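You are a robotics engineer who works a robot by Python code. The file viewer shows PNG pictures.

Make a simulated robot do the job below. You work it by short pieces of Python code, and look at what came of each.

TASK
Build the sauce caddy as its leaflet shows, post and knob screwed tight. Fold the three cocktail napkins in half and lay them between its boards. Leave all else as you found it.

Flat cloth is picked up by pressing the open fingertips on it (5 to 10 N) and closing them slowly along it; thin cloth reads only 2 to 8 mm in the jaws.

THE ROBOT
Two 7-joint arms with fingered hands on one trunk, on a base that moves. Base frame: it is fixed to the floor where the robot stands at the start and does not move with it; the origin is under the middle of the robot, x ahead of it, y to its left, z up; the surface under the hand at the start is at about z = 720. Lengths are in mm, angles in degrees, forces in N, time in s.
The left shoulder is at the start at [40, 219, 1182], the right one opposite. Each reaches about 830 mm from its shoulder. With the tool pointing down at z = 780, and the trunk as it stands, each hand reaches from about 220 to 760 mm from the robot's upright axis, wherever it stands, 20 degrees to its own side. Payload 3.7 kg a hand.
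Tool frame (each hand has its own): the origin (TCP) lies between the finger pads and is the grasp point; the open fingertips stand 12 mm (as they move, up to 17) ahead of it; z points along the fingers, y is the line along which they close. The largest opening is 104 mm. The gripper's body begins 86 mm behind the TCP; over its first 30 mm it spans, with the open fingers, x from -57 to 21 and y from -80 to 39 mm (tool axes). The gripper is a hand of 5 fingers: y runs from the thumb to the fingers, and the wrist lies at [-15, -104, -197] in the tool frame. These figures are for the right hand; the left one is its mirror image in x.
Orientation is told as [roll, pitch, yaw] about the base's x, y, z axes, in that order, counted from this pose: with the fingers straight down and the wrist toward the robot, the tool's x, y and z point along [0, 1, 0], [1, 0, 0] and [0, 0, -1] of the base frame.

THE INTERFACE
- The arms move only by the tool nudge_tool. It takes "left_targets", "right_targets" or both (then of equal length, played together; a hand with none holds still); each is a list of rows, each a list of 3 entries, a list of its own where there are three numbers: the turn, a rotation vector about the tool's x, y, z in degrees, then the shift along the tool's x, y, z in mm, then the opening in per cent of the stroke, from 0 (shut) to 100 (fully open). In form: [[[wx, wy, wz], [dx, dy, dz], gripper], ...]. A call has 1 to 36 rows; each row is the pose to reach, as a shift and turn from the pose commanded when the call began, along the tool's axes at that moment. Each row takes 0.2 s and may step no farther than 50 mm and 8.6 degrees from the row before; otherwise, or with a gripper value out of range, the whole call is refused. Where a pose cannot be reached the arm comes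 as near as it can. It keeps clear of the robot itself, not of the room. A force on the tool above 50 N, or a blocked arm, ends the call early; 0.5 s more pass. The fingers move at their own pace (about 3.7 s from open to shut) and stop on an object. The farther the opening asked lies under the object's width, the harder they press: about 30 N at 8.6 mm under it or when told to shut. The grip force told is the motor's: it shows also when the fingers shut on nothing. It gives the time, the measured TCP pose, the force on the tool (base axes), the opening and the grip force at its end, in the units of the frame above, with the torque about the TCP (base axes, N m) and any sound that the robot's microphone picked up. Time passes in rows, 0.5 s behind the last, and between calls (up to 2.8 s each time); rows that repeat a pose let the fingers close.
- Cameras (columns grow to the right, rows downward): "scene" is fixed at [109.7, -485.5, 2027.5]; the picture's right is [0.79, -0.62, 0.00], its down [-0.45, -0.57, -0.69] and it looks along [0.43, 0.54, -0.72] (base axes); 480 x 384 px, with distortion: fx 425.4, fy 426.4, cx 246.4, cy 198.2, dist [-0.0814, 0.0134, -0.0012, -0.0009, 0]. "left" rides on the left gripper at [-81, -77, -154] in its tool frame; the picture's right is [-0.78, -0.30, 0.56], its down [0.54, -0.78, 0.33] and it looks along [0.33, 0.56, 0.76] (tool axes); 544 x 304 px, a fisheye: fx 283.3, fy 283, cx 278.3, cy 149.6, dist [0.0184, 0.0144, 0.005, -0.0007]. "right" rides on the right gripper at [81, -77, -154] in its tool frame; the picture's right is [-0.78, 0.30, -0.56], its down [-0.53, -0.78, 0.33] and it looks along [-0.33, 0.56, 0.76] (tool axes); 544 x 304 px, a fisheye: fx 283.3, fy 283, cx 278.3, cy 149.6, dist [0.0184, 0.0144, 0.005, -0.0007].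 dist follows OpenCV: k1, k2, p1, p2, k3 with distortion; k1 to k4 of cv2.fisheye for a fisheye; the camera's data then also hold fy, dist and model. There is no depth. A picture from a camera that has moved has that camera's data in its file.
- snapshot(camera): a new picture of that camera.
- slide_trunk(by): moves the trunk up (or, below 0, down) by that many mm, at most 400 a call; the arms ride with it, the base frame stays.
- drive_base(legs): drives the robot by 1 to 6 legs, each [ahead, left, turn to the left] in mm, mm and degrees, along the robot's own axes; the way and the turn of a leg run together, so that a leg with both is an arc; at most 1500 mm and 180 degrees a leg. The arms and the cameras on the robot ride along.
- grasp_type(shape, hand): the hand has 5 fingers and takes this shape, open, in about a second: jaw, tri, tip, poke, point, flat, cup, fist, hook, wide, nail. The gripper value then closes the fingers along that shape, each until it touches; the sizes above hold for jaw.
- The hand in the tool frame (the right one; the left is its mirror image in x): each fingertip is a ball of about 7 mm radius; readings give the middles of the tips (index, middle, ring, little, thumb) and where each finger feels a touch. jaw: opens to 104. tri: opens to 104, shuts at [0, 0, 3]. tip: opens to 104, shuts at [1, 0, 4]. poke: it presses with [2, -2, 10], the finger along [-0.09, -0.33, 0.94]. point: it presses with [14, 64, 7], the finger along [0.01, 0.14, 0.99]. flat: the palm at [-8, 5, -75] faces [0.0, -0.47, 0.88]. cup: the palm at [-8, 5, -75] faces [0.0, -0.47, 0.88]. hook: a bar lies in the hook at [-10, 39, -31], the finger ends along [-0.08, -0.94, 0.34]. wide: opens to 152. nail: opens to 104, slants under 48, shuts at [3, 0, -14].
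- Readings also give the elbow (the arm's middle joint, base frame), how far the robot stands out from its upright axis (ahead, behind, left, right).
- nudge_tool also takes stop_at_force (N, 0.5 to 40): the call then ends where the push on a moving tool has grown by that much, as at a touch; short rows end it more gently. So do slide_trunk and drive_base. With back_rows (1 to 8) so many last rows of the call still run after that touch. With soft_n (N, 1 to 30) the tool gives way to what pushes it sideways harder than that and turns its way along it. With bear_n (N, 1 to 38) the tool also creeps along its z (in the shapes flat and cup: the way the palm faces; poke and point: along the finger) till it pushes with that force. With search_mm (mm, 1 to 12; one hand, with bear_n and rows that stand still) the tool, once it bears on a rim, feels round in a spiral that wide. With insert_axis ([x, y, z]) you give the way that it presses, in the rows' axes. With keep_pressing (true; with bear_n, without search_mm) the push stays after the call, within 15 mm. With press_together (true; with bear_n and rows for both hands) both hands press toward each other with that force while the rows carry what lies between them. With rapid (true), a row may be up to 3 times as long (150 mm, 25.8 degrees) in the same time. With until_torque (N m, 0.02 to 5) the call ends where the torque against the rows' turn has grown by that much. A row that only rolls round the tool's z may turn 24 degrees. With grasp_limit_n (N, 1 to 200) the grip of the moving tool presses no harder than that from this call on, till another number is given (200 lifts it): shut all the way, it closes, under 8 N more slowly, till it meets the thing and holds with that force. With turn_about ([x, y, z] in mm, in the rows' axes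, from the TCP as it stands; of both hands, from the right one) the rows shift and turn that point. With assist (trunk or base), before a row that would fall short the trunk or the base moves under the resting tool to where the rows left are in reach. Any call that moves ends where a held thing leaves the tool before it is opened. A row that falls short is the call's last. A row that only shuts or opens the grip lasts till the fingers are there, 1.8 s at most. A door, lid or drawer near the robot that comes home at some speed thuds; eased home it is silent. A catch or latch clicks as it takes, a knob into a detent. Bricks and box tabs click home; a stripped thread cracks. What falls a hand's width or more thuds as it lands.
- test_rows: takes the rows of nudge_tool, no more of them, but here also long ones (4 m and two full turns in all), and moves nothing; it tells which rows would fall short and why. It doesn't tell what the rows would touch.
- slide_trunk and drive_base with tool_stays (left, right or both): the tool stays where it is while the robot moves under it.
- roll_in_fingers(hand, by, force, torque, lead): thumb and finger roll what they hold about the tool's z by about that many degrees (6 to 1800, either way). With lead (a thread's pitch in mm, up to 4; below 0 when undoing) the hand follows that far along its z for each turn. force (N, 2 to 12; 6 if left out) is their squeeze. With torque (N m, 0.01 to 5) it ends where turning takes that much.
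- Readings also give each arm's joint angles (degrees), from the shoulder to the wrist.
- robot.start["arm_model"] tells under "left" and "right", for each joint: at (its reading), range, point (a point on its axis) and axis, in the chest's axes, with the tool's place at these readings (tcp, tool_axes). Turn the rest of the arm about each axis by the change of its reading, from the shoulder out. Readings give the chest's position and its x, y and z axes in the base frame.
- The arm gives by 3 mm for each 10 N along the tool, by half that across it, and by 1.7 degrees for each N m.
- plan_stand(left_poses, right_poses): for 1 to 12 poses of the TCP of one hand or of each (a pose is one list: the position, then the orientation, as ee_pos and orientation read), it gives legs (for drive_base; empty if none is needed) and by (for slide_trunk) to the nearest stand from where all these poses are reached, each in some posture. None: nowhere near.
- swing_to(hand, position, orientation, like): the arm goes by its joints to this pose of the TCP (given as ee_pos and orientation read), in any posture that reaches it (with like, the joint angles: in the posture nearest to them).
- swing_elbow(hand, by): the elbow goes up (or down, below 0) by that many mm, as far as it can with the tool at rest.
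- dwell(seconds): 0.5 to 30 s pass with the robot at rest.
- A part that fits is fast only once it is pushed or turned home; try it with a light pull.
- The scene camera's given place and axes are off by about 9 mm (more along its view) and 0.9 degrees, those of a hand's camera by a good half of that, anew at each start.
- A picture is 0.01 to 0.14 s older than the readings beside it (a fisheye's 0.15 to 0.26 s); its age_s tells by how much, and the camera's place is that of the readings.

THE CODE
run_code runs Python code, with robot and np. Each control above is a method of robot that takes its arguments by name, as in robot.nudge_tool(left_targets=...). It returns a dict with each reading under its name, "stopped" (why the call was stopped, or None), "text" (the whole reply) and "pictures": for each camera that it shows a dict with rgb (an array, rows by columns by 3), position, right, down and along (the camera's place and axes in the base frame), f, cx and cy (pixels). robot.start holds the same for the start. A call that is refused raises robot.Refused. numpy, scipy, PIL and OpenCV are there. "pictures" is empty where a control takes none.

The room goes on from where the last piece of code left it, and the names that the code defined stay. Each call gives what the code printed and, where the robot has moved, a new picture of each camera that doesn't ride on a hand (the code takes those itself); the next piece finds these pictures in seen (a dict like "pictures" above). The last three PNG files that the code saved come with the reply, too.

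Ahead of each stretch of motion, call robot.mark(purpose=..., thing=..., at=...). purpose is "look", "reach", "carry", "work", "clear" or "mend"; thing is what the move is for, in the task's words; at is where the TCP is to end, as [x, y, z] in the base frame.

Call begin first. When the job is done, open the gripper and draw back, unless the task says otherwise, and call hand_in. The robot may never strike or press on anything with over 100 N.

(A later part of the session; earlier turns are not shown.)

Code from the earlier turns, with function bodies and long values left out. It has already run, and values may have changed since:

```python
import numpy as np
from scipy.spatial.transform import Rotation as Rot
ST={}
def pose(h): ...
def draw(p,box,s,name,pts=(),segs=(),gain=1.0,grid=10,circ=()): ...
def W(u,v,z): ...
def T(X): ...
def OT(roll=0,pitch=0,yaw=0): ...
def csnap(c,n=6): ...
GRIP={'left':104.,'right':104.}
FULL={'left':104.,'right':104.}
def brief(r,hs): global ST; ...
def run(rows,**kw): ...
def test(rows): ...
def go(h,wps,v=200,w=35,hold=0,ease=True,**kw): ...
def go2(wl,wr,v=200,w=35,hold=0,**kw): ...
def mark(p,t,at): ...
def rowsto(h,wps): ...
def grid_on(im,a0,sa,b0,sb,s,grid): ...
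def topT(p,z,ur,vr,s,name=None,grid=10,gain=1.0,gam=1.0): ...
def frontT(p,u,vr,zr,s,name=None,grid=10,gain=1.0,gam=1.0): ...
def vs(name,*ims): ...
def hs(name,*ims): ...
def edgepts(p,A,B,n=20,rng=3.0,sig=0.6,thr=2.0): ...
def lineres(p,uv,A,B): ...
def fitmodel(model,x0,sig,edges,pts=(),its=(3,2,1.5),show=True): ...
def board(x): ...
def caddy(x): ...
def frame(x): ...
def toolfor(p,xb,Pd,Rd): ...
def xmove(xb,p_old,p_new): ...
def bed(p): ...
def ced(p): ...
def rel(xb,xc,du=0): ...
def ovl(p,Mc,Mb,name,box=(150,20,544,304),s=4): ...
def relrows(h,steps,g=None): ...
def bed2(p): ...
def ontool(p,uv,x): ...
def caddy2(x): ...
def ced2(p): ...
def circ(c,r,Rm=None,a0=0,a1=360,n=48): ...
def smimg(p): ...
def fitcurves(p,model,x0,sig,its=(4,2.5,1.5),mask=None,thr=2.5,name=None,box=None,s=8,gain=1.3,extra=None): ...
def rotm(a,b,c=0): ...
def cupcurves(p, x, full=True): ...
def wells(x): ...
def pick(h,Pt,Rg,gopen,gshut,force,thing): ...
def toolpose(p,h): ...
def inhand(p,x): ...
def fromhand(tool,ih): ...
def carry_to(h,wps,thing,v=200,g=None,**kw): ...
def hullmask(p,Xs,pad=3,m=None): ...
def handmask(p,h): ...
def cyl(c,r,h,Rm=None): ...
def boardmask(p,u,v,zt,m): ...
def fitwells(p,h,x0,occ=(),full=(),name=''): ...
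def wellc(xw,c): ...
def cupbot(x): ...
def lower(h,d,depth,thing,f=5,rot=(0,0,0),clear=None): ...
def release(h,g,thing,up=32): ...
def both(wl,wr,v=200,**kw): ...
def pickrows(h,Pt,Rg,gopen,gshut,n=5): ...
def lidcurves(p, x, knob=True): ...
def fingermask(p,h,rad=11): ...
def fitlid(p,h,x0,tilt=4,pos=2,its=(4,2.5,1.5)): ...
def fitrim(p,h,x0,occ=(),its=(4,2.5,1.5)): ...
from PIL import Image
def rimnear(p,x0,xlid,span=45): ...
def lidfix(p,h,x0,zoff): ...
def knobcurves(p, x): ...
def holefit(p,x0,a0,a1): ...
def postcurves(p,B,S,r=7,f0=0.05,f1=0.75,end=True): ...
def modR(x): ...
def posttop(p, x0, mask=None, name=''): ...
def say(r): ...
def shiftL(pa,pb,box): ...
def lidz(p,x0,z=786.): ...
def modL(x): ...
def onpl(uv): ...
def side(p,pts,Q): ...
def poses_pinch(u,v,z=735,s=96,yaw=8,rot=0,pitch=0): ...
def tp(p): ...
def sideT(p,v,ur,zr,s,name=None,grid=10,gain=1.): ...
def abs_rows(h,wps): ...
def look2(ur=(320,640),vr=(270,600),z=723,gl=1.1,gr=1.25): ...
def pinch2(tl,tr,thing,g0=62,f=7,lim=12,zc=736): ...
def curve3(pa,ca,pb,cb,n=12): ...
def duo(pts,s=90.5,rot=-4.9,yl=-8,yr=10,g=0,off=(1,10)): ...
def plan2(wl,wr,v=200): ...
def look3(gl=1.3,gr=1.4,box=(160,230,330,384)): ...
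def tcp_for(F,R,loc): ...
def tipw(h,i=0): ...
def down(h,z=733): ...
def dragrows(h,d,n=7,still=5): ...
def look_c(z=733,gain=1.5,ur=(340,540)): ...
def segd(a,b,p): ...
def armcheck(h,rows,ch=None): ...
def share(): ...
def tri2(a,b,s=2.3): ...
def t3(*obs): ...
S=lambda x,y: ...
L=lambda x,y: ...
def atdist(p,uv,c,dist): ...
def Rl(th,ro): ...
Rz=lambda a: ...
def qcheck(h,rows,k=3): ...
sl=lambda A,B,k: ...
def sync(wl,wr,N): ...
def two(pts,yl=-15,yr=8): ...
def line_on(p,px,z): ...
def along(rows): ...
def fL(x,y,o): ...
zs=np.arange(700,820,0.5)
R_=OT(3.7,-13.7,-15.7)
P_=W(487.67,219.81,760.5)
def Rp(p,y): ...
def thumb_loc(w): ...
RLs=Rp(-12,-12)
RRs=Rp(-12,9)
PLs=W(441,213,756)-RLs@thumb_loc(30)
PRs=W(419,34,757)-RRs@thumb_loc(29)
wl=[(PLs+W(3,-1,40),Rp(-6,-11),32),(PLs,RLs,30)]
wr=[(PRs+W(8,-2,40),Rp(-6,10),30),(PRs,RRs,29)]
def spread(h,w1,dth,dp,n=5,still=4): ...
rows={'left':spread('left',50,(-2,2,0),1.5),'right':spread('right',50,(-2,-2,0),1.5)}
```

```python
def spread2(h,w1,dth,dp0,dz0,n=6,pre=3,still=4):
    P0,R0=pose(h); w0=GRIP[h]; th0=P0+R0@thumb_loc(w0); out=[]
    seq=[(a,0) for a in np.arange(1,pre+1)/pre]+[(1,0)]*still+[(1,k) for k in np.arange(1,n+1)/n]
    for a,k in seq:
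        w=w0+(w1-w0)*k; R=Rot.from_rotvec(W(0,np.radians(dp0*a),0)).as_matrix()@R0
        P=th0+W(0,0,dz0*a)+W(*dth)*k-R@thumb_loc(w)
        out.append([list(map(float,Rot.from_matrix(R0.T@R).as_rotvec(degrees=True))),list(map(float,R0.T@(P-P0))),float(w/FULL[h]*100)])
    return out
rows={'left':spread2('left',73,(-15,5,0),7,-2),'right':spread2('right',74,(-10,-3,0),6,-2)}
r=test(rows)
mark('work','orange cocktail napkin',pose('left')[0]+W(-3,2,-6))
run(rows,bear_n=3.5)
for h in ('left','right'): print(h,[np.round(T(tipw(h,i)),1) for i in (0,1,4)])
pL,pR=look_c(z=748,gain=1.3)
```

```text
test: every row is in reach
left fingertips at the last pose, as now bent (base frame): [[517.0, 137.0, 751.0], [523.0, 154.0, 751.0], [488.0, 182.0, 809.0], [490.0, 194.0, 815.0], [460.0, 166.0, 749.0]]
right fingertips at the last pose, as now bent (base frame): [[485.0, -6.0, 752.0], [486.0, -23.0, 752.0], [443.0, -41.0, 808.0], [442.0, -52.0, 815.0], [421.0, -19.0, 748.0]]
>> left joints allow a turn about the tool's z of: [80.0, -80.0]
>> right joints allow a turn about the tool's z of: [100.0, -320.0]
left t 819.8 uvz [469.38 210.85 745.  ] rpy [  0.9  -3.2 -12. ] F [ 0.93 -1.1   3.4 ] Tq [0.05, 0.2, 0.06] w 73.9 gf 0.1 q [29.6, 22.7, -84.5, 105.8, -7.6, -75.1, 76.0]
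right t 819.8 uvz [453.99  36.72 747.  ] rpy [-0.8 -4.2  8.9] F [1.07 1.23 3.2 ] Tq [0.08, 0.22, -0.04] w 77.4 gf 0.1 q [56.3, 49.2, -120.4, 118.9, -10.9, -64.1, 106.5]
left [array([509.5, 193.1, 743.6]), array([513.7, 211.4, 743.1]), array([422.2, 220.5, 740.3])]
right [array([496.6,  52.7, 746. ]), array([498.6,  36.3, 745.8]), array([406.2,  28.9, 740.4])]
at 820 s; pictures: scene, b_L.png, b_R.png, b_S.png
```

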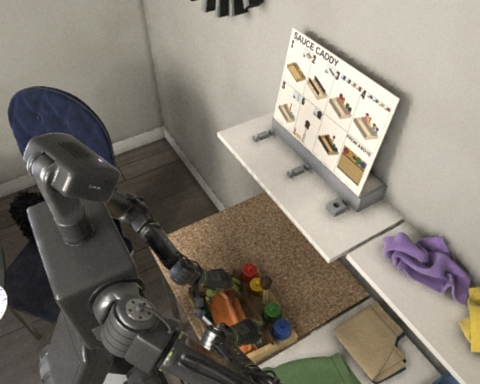

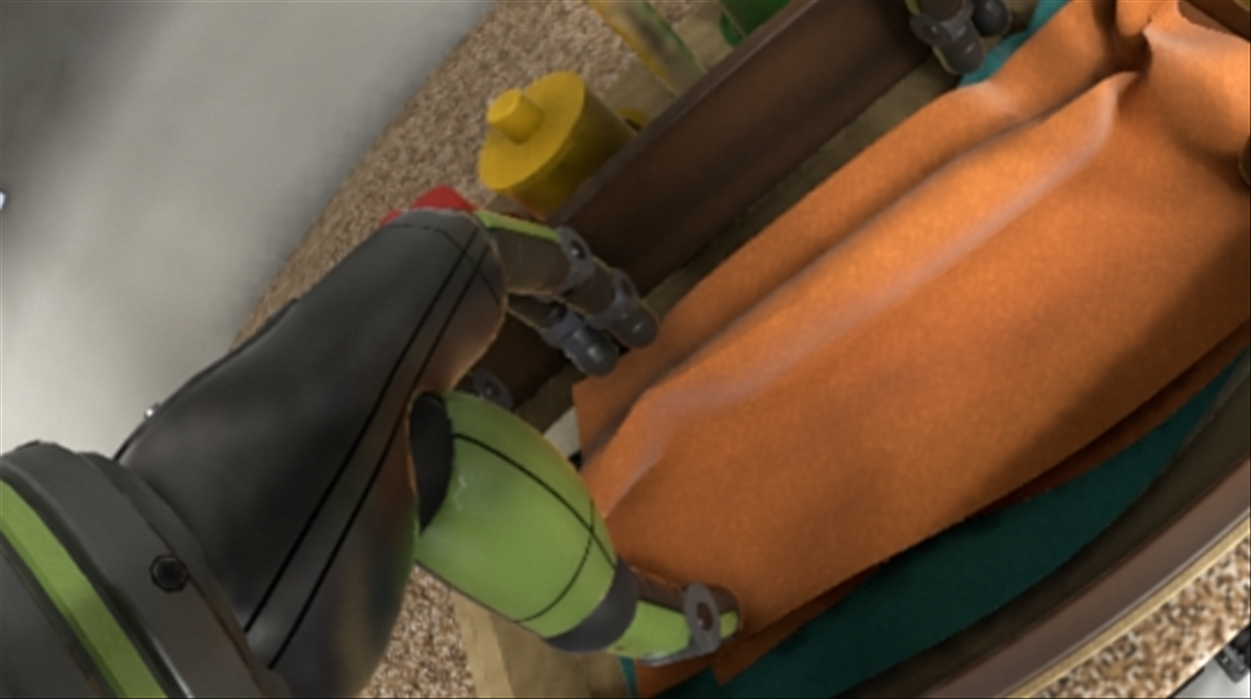

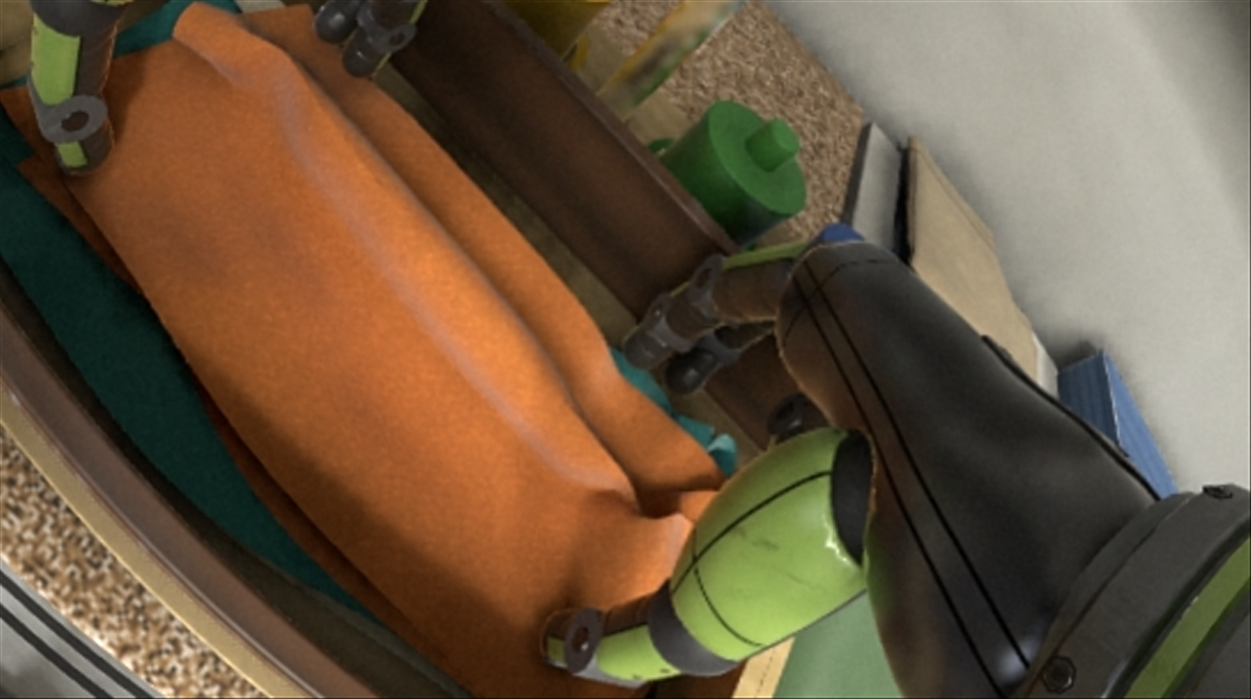

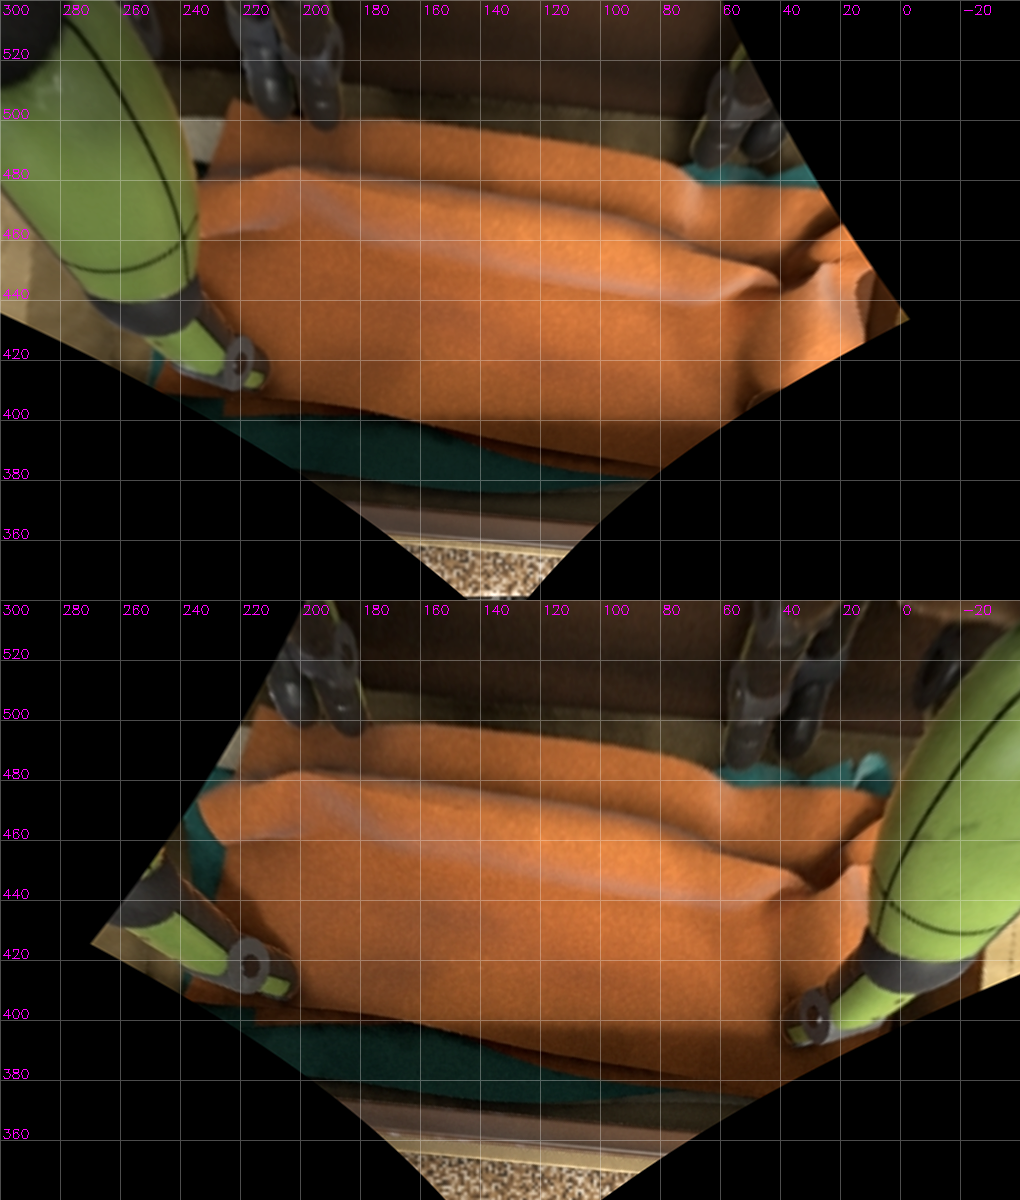

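```python
PL,RL=pose('left'); PR,RR=pose('right')
mark('clear','orange cocktail napkin',PL+W(-6,0,105))
zz=[3,10,24,44,66,86,100,105]
stL=[([-6*(z/105)**2,0,z],[0,9*(z/105)**1.5,0]) for z in zz]
stR=[([-2*(z/105)**2,-4*(z/105)**2,z],[0,10*(z/105)**1.5,0]) for z in zz]
rows={'left':relrows('left',stL),'right':relrows('right',stR)}
r=test(rows)
if 'every row is in reach' in r['text']:
    run(rows)
    pL,pR=look_c(z=746,gain=1.3)
```

```text
test: every row is in reach
left fingertips at the last pose, as now bent (base frame): [[522.0, 135.0, 841.0], [527.0, 152.0, 841.0], [491.0, 182.0, 905.0], [495.0, 194.0, 911.0], [440.0, 172.0, 851.0]]
right fingertips at the last pose, as now bent (base frame): [[495.0, -9.0, 842.0], [495.0, -26.0, 842.0], [451.0, -46.0, 906.0], [451.0, -57.0, 912.0], [403.0, -22.0, 852.0]]
>> left joints allow a turn about the tool's z of: [240.0, -30.0]
>> right joints allow a turn about the tool's z of: [90.0, -50.0]
left t 822.0 uvz [463.27 211.45 849.4 ] rpy [ -1.1   5.4 -12.3] F [ 0.11 -0.09  0.4 ] Tq [0.0, 0.05, 0.01] w 73.6 gf 0.0 q [37.6, 22.5, -75.2, 120.5, 13.7, -92.8, 68.4]
right t 822.0 uvz [451.39  32.19 850.7 ] rpy [0.5 5.5 9.1] F [ 0.22 -0.18 -0.3 ] Tq [0.05, 0.02, 0.02] w 73.3 gf 0.1 q [75.1, 57.1, -117.7, 134.7, 19.8, -65.5, 91.3]
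at 822 s; pictures: scene, b_L.png, b_R.png, b_S.png
```

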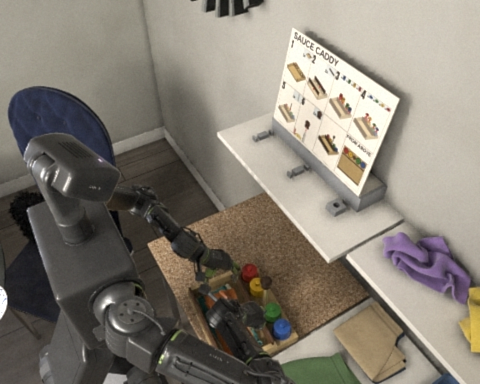

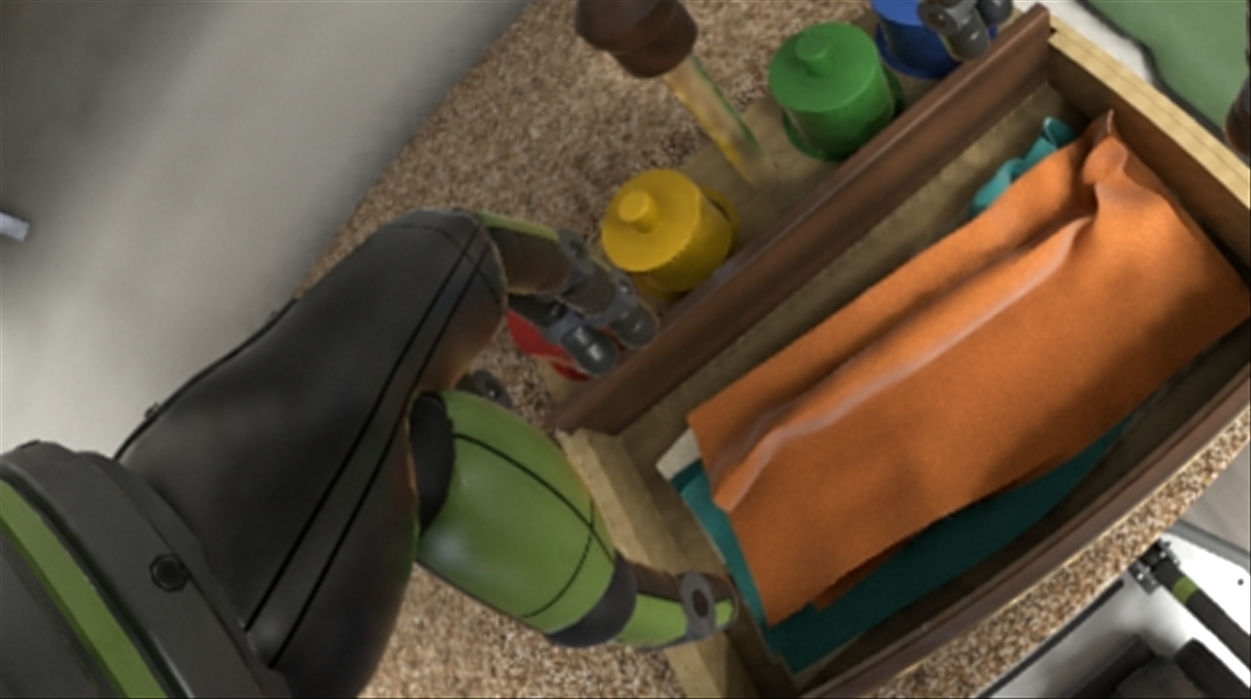

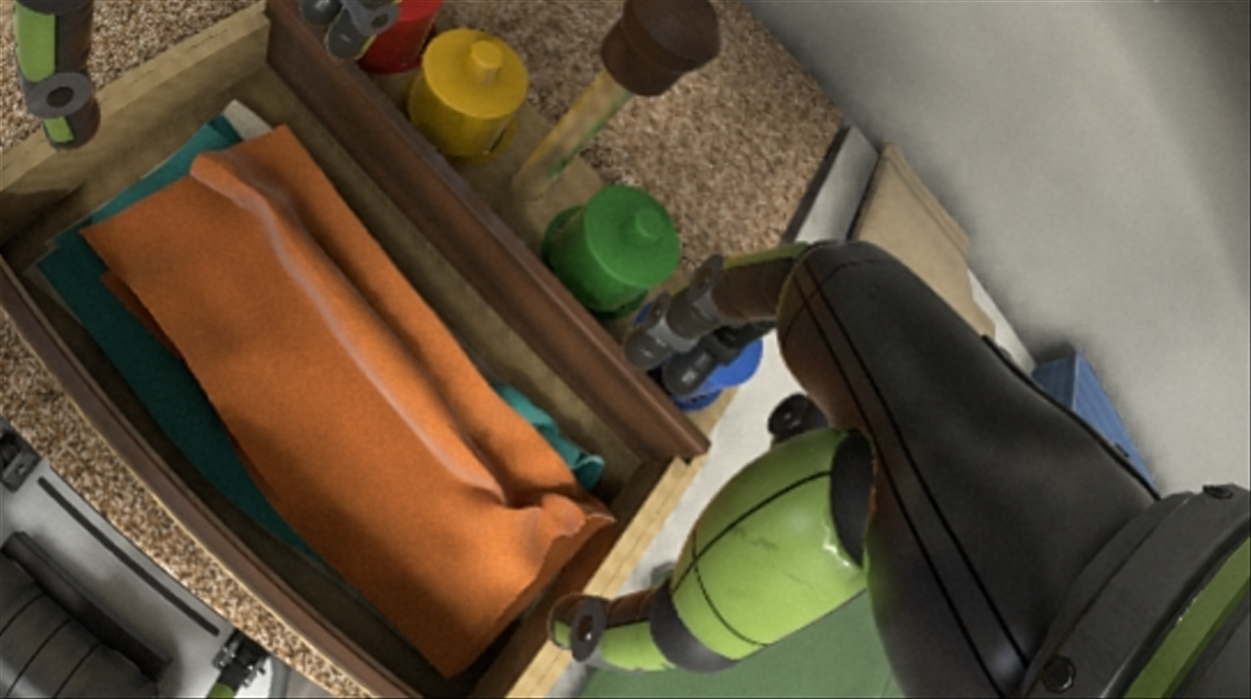

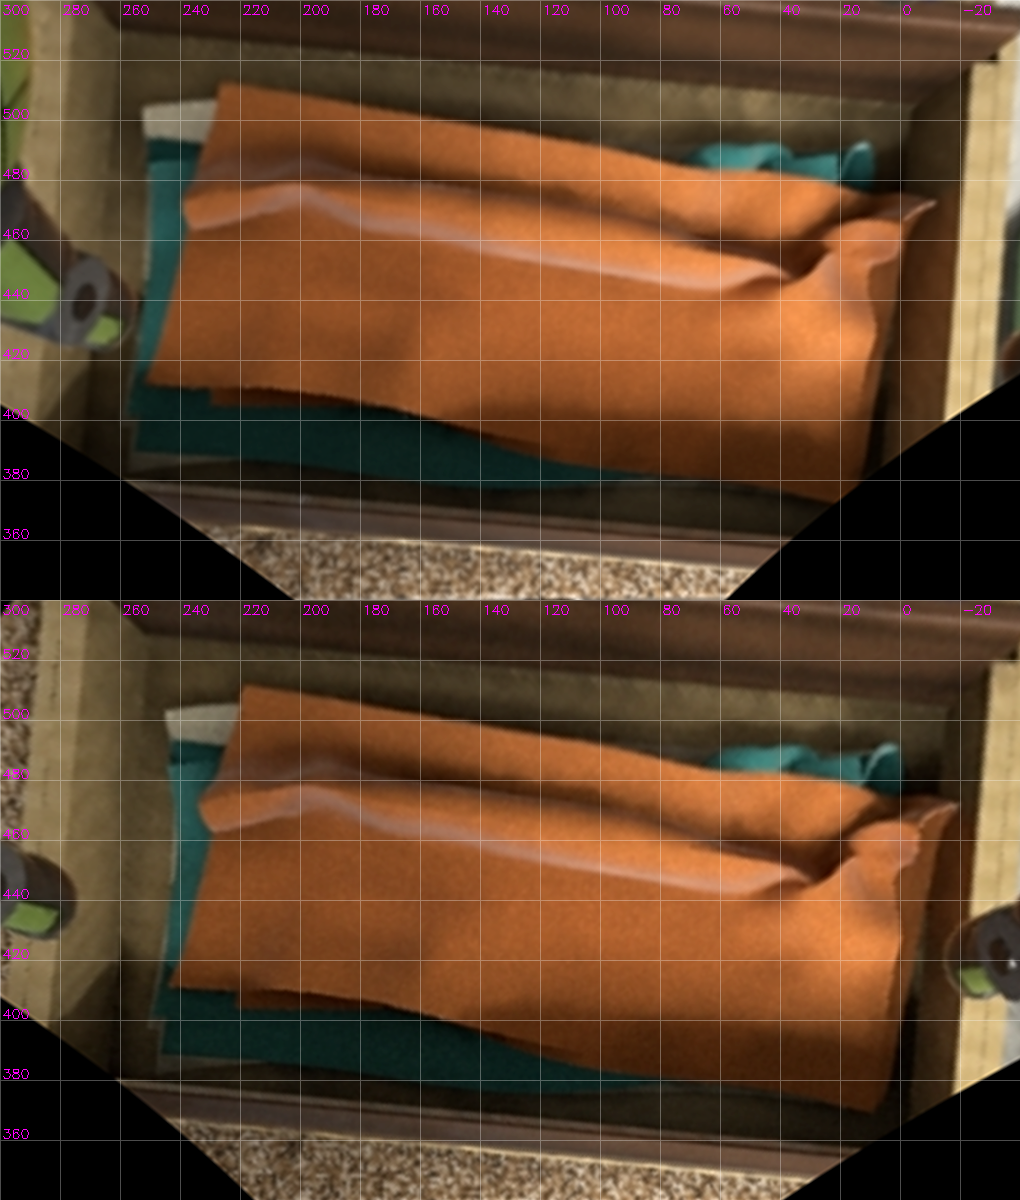

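```python
pL=csnap('left',12); pR=csnap('right',12); pS=csnap('scene',14)
draw(pL,(400,35,544,165),7,'c1.png',grid=0,gain=1.4); draw(pR,(150,160,294,300),7,'c2.png',grid=0,gain=1.4)
draw(pL,(270,160,414,290),7,'t1.png',grid=0,gain=1.6); draw(pR,(10,35,154,165),7,'t2.png',grid=0,gain=1.6)
Image.fromarray(np.hstack([np.array(Image.open('t1.png')),np.array(Image.open('t2.png'))])).save('b_L.png')
a=np.array(Image.open('c1.png')); b=np.array(Image.open('c2.png')); 
Image.fromarray(np.hstack([np.pad(a,((0,b.shape[0]-a.shape[0]),(0,0),(0,0))),b])).save('b_R.png')
draw(pS,(185,255,285,365),9,'b_S.png',grid=0,gain=1.3)
import os
for f in ('c1.png','c2.png','t1.png','t2.png'): os.remove(f)
```

```text
at 822 s; pictures: b_S.png
```

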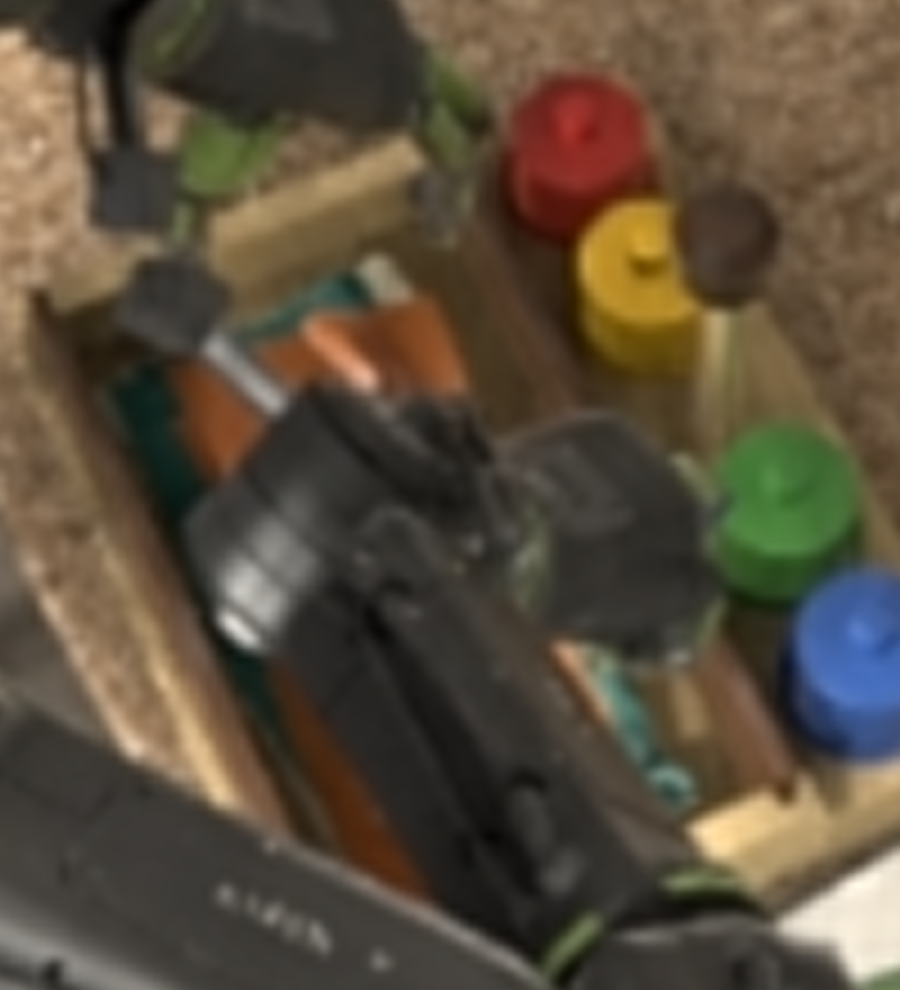

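```python
def tri_u(pa,a,pb,b,off=(0,0),w=(1,0.3)):
    A=np.array([line_on(pa,[a],z)[0] for z in zs]); B=np.array([line_on(pb,[b],z)[0] for z in zs])
    e=(A[:,:2]-B[:,:2]-np.array(off))*np.array(w); i=np.argmin((e**2).sum(1)); return np.round(A[i]),np.round(B[i])
fS=lambda x,y:(185+x/9,255+y/9); f23=lambda x,y:(x/2.3,y/2.3)
for k,(l,r_,s) in {'fold L':(f23(688,415),f23(286,125),fS(433,296)),'ridge L':(f23(727,511),f23(190,172),fS(303,325)),'cream fold':(f23(657,466),f23(234,100),fS(385,257)),'teal low c':(f23(795,672),f23(37,263),fS(110,385))}.items():
    print(k,'L-S',*tri_u(pL,l,pS,s,w=(1,1)),' L-R',*tri_u(pL,l,pR,r_,off=(1,8),w=(0,1)))
for k,(l,r_) in {'tip R':(f23(1112,110),f23(616,520)),'bunch':(f23(1096,186),f23(543,510)),'ridge R':(f23(1092,216),f23(506,505)),'teal R':(f23(1050,118),f23(602,460))}.items():
    print(k,*tri_u(pL,l,pR,r_,off=(1,8),w=(0,1)))
a=np.array(Image.open('b_L.png')); Image.fromarray(a).save('v1.png'); a=np.array(Image.open('b_R.png')); Image.fromarray(a).save('v2.png')
```

```text
fold L L-S [516. 228. 738.] [514. 226. 738.]  L-R [510. 224. 750.] [510. 216. 750.]
ridge L L-S [464. 237. 746.] [463. 236. 746.]  L-R [463. 235. 752.] [462. 227. 752.]
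cream fold L-S [512. 260. 726.] [510. 258. 726.]  L-R [502. 251. 750.] [501. 243. 750.]
teal low c L-S [390. 258. 734.] [391. 258. 734.]  L-R [390. 252. 750.] [389. 244. 750.]
tip R [472. -12. 746.] [472. -20. 746.]
bunch [459.  16. 729.] [459.   8. 729.]
ridge R [446.  39. 752.] [444.  31. 752.]
teal R [492.   9. 744.] [493.   1. 744.]
at 822 s; pictures: none, as the robot has not moved
```

```python
print(ST['left_elbow'],ST['right_elbow'])
wl=[(W(445,228,885),Rp(11,-8),92),(W(420,262,920),Rp(16,0),FULL['left'])]
wr=[(W(432,0,885),Rp(11,5),92),(W(400,-90,920),Rp(16,-6),FULL['right'])]
rows=plan2(wl,wr,v=150); print(len(rows['left'])); r=test(rows)
```

```text
[402.1, 490.0, 996.1] [303.9, -302.0, 1174.0]
9
test: every row is in reach
left fingertips at the last pose, as now bent (base frame): [[487.0, 199.0, 904.0], [489.0, 216.0, 904.0], [459.0, 236.0, 975.0], [461.0, 247.0, 981.0], [403.0, 217.0, 929.0]]
right fingertips at the last pose, as now bent (base frame): [[429.0, -136.0, 903.0], [425.0, -153.0, 904.0], [390.0, -161.0, 975.0], [388.0, -171.0, 982.0], [344.0, -126.0, 929.0]]
at 822 s; pictures: scene
```

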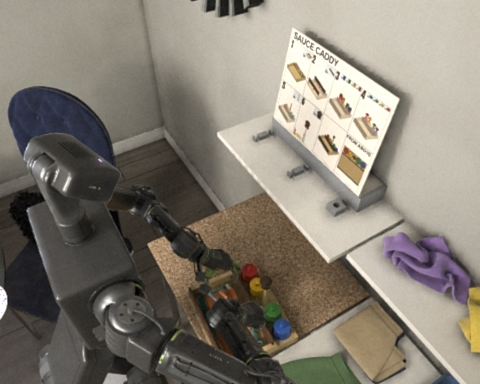

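```python
for h in ('left','right'): print(h,armcheck(h,rows[h])[::4])
mark('clear','sauce caddy',wl[-1][0])
run(rows,stop_at_force=None) if False else run(rows)
print(ST['left_elbow'],ST['right_elbow'])
pL,pR,pS=look3(box=(170,240,320,384))
```

```text
left [(297, 151, [344.0, 533.0, 997.0], [385.0, 248.0, 1059.0], 121, np.float64(0.0)), (327, 173, [350.0, 533.0, 1002.0], [383.0, 257.0, 1097.0], 126, np.float64(0.0)), (370, 220, [374.0, 553.0, 1037.0], [374.0, 277.0, 1138.0], 133, np.float64(0.0))]
right [(298, 150, [337.0, -268.0, 1176.0], [371.0, 1.0, 1062.0], 135, np.float64(0.0)), (348, 200, [286.0, -301.0, 1212.0], [367.0, -38.0, 1110.0], 141, np.float64(0.7)), (397, 270, [205.0, -325.0, 1236.0], [364.0, -99.0, 1137.0], 141, np.float64(8.3))]
>> left joints allow a turn about the tool's z of: [260.0, -70.0]
>> right joints allow a turn about the tool's z of: [0.0, -240.0]
left t 824.2 uvz [420.14 262.23 919.8 ] rpy [ 0.1 15.9 -0.1] F [ 0.41 -0.05  0.3 ] Tq [0.0, 0.07, 0.01] w 104.0 gf 0.0 q [45.1, 25.5, -69.2, 133.2, 34.6, -113.6, 83.1]
right t 824.2 uvz [399.97 -90.63 919.4 ] rpy [-1.4 16.  -6.2] F [-0.19 -0.12 -0.4 ] Tq [0.02, -0.04, 0.02] w 97.6 gf 0.1 q [88.5, 87.6, -114.1, 143.3, 47.9, -68.3, 70.9]
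[430.0, 504.1, 1027.7] [151.0, -345.1, 1221.0]
at 830 s; pictures: scene, b_L.png, b_R.png, b_S.png
```

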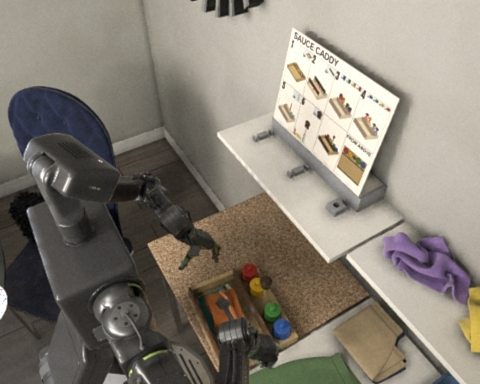

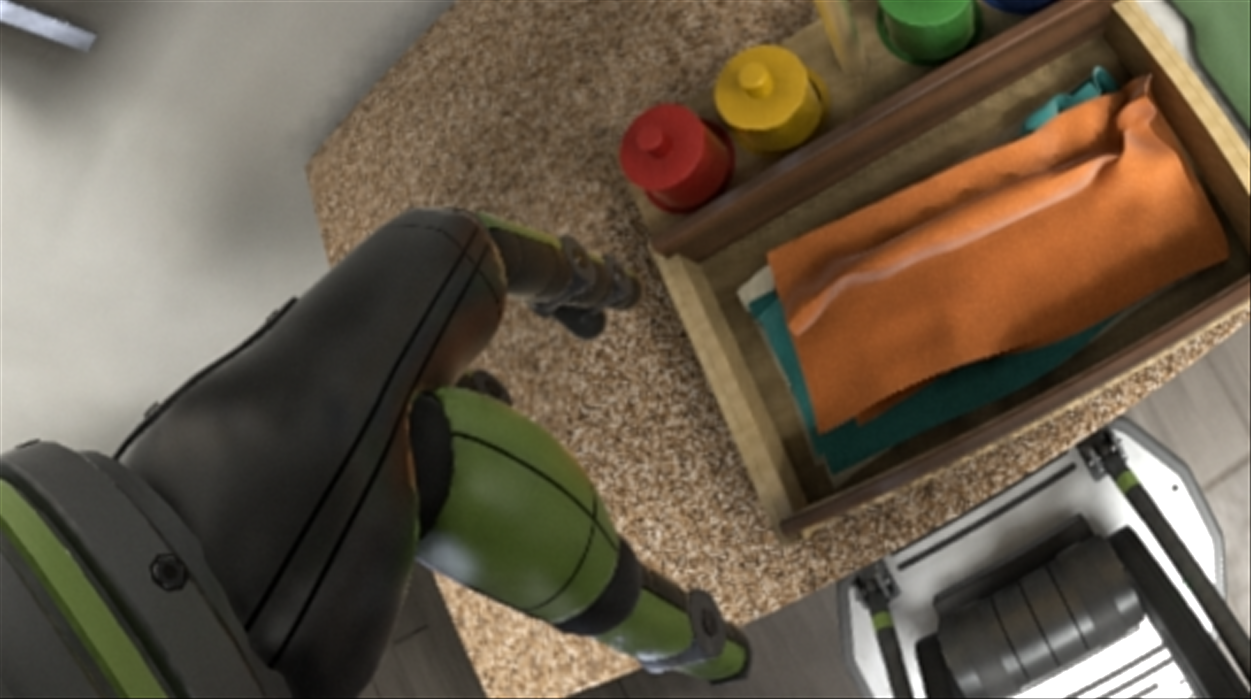

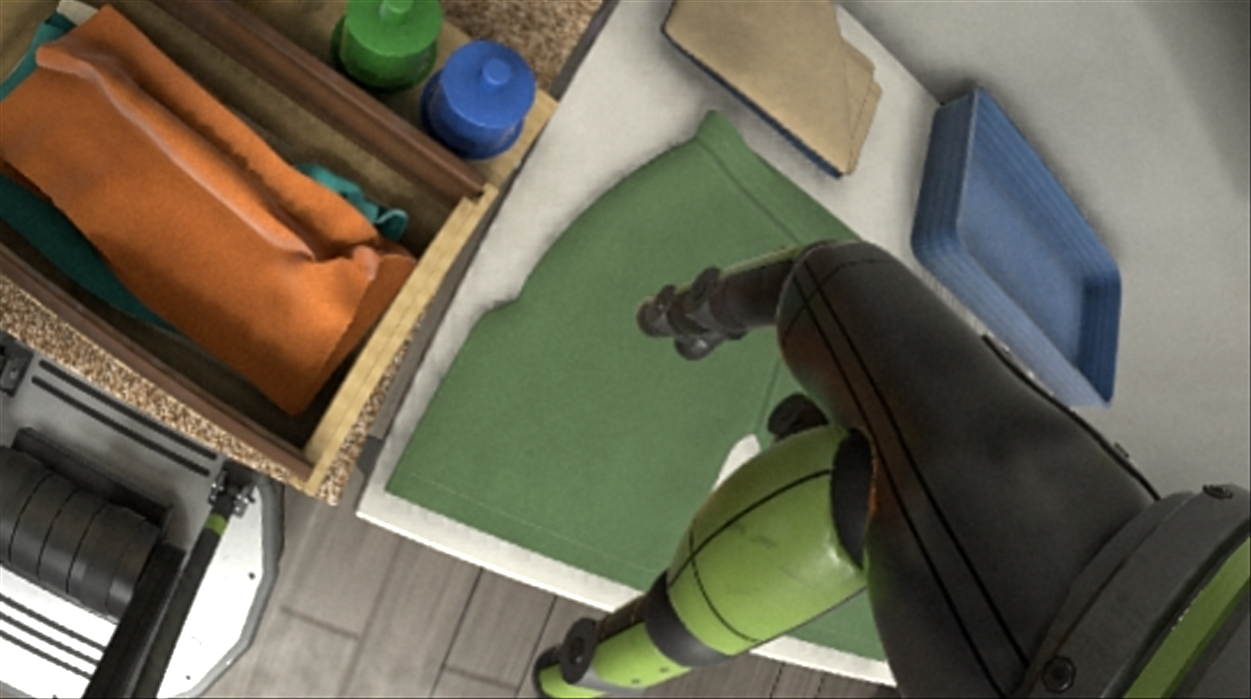

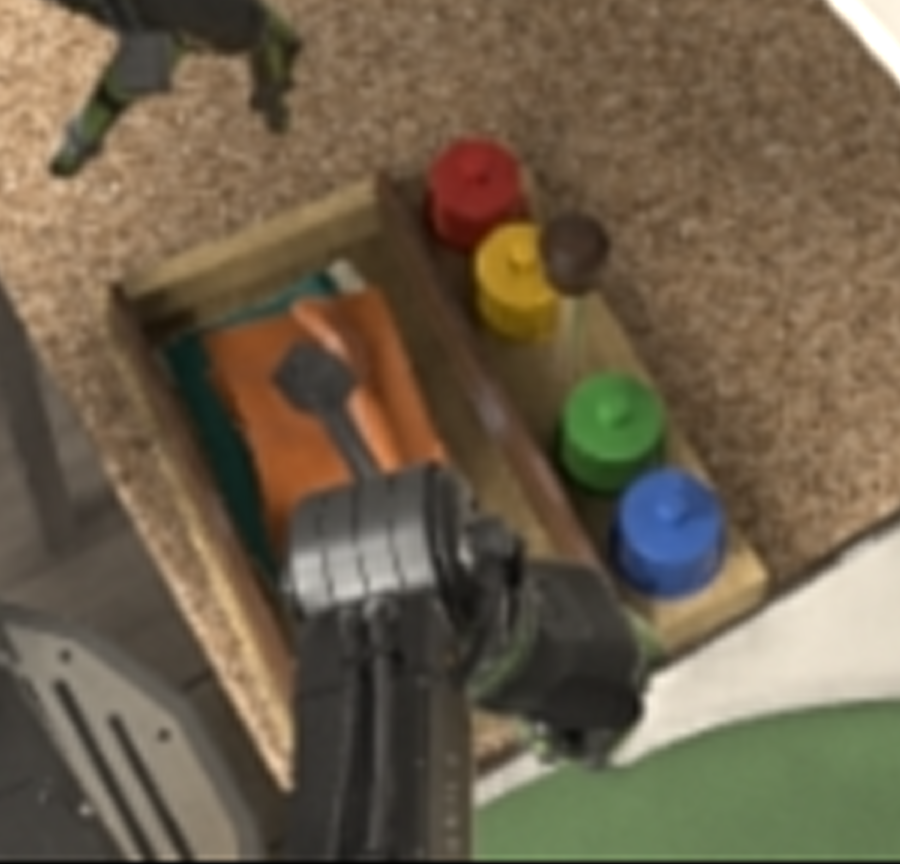

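```python
pS=csnap('scene',14)
s0=robot.start['pictures']['scene']['rgb']
a=Image.fromarray(np.array(s0,np.uint8)).resize((960,768),Image.LANCZOS); b=Image.fromarray(np.clip(pS['rgb'],0,255).astype(np.uint8)).resize((960,768),Image.LANCZOS)
Image.fromarray(np.hstack([np.array(a),np.array(b)])).save('f1.png')
draw(pS,(265,20,410,200),6,'f2.png',grid=0,gain=0.95)
```

```text
at 835 s; pictures: f1.png, f2.png
```

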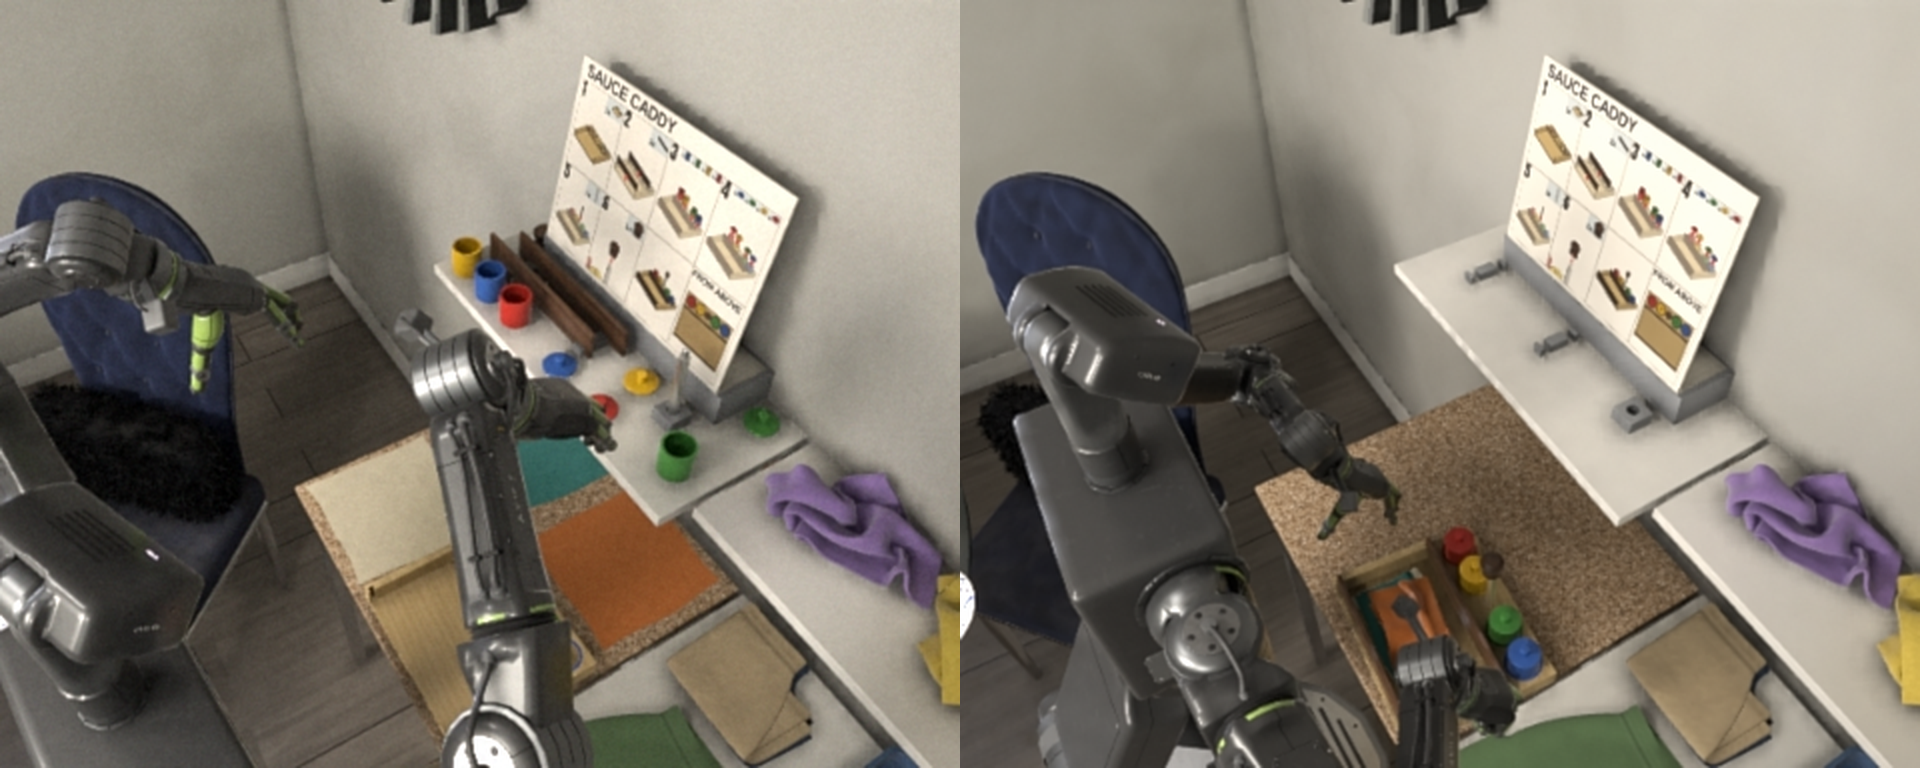

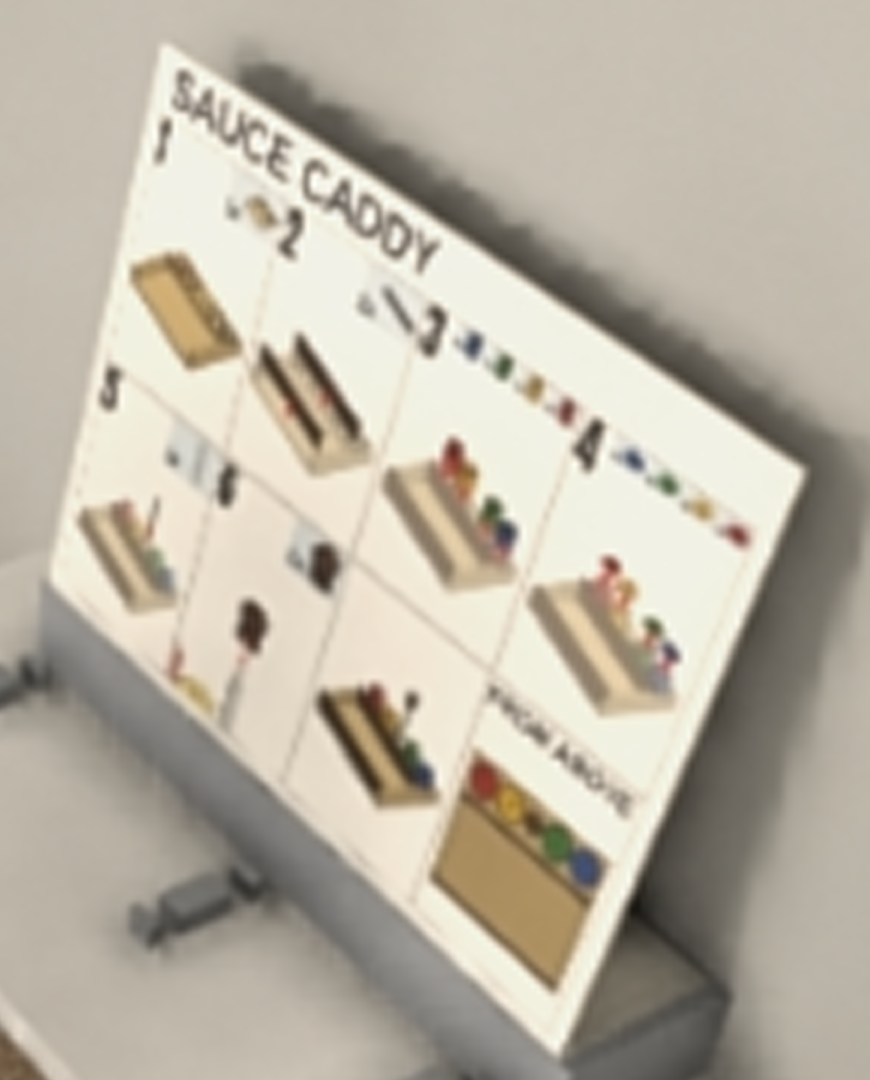

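Request:
hand_in()

```text
Handed in.
```

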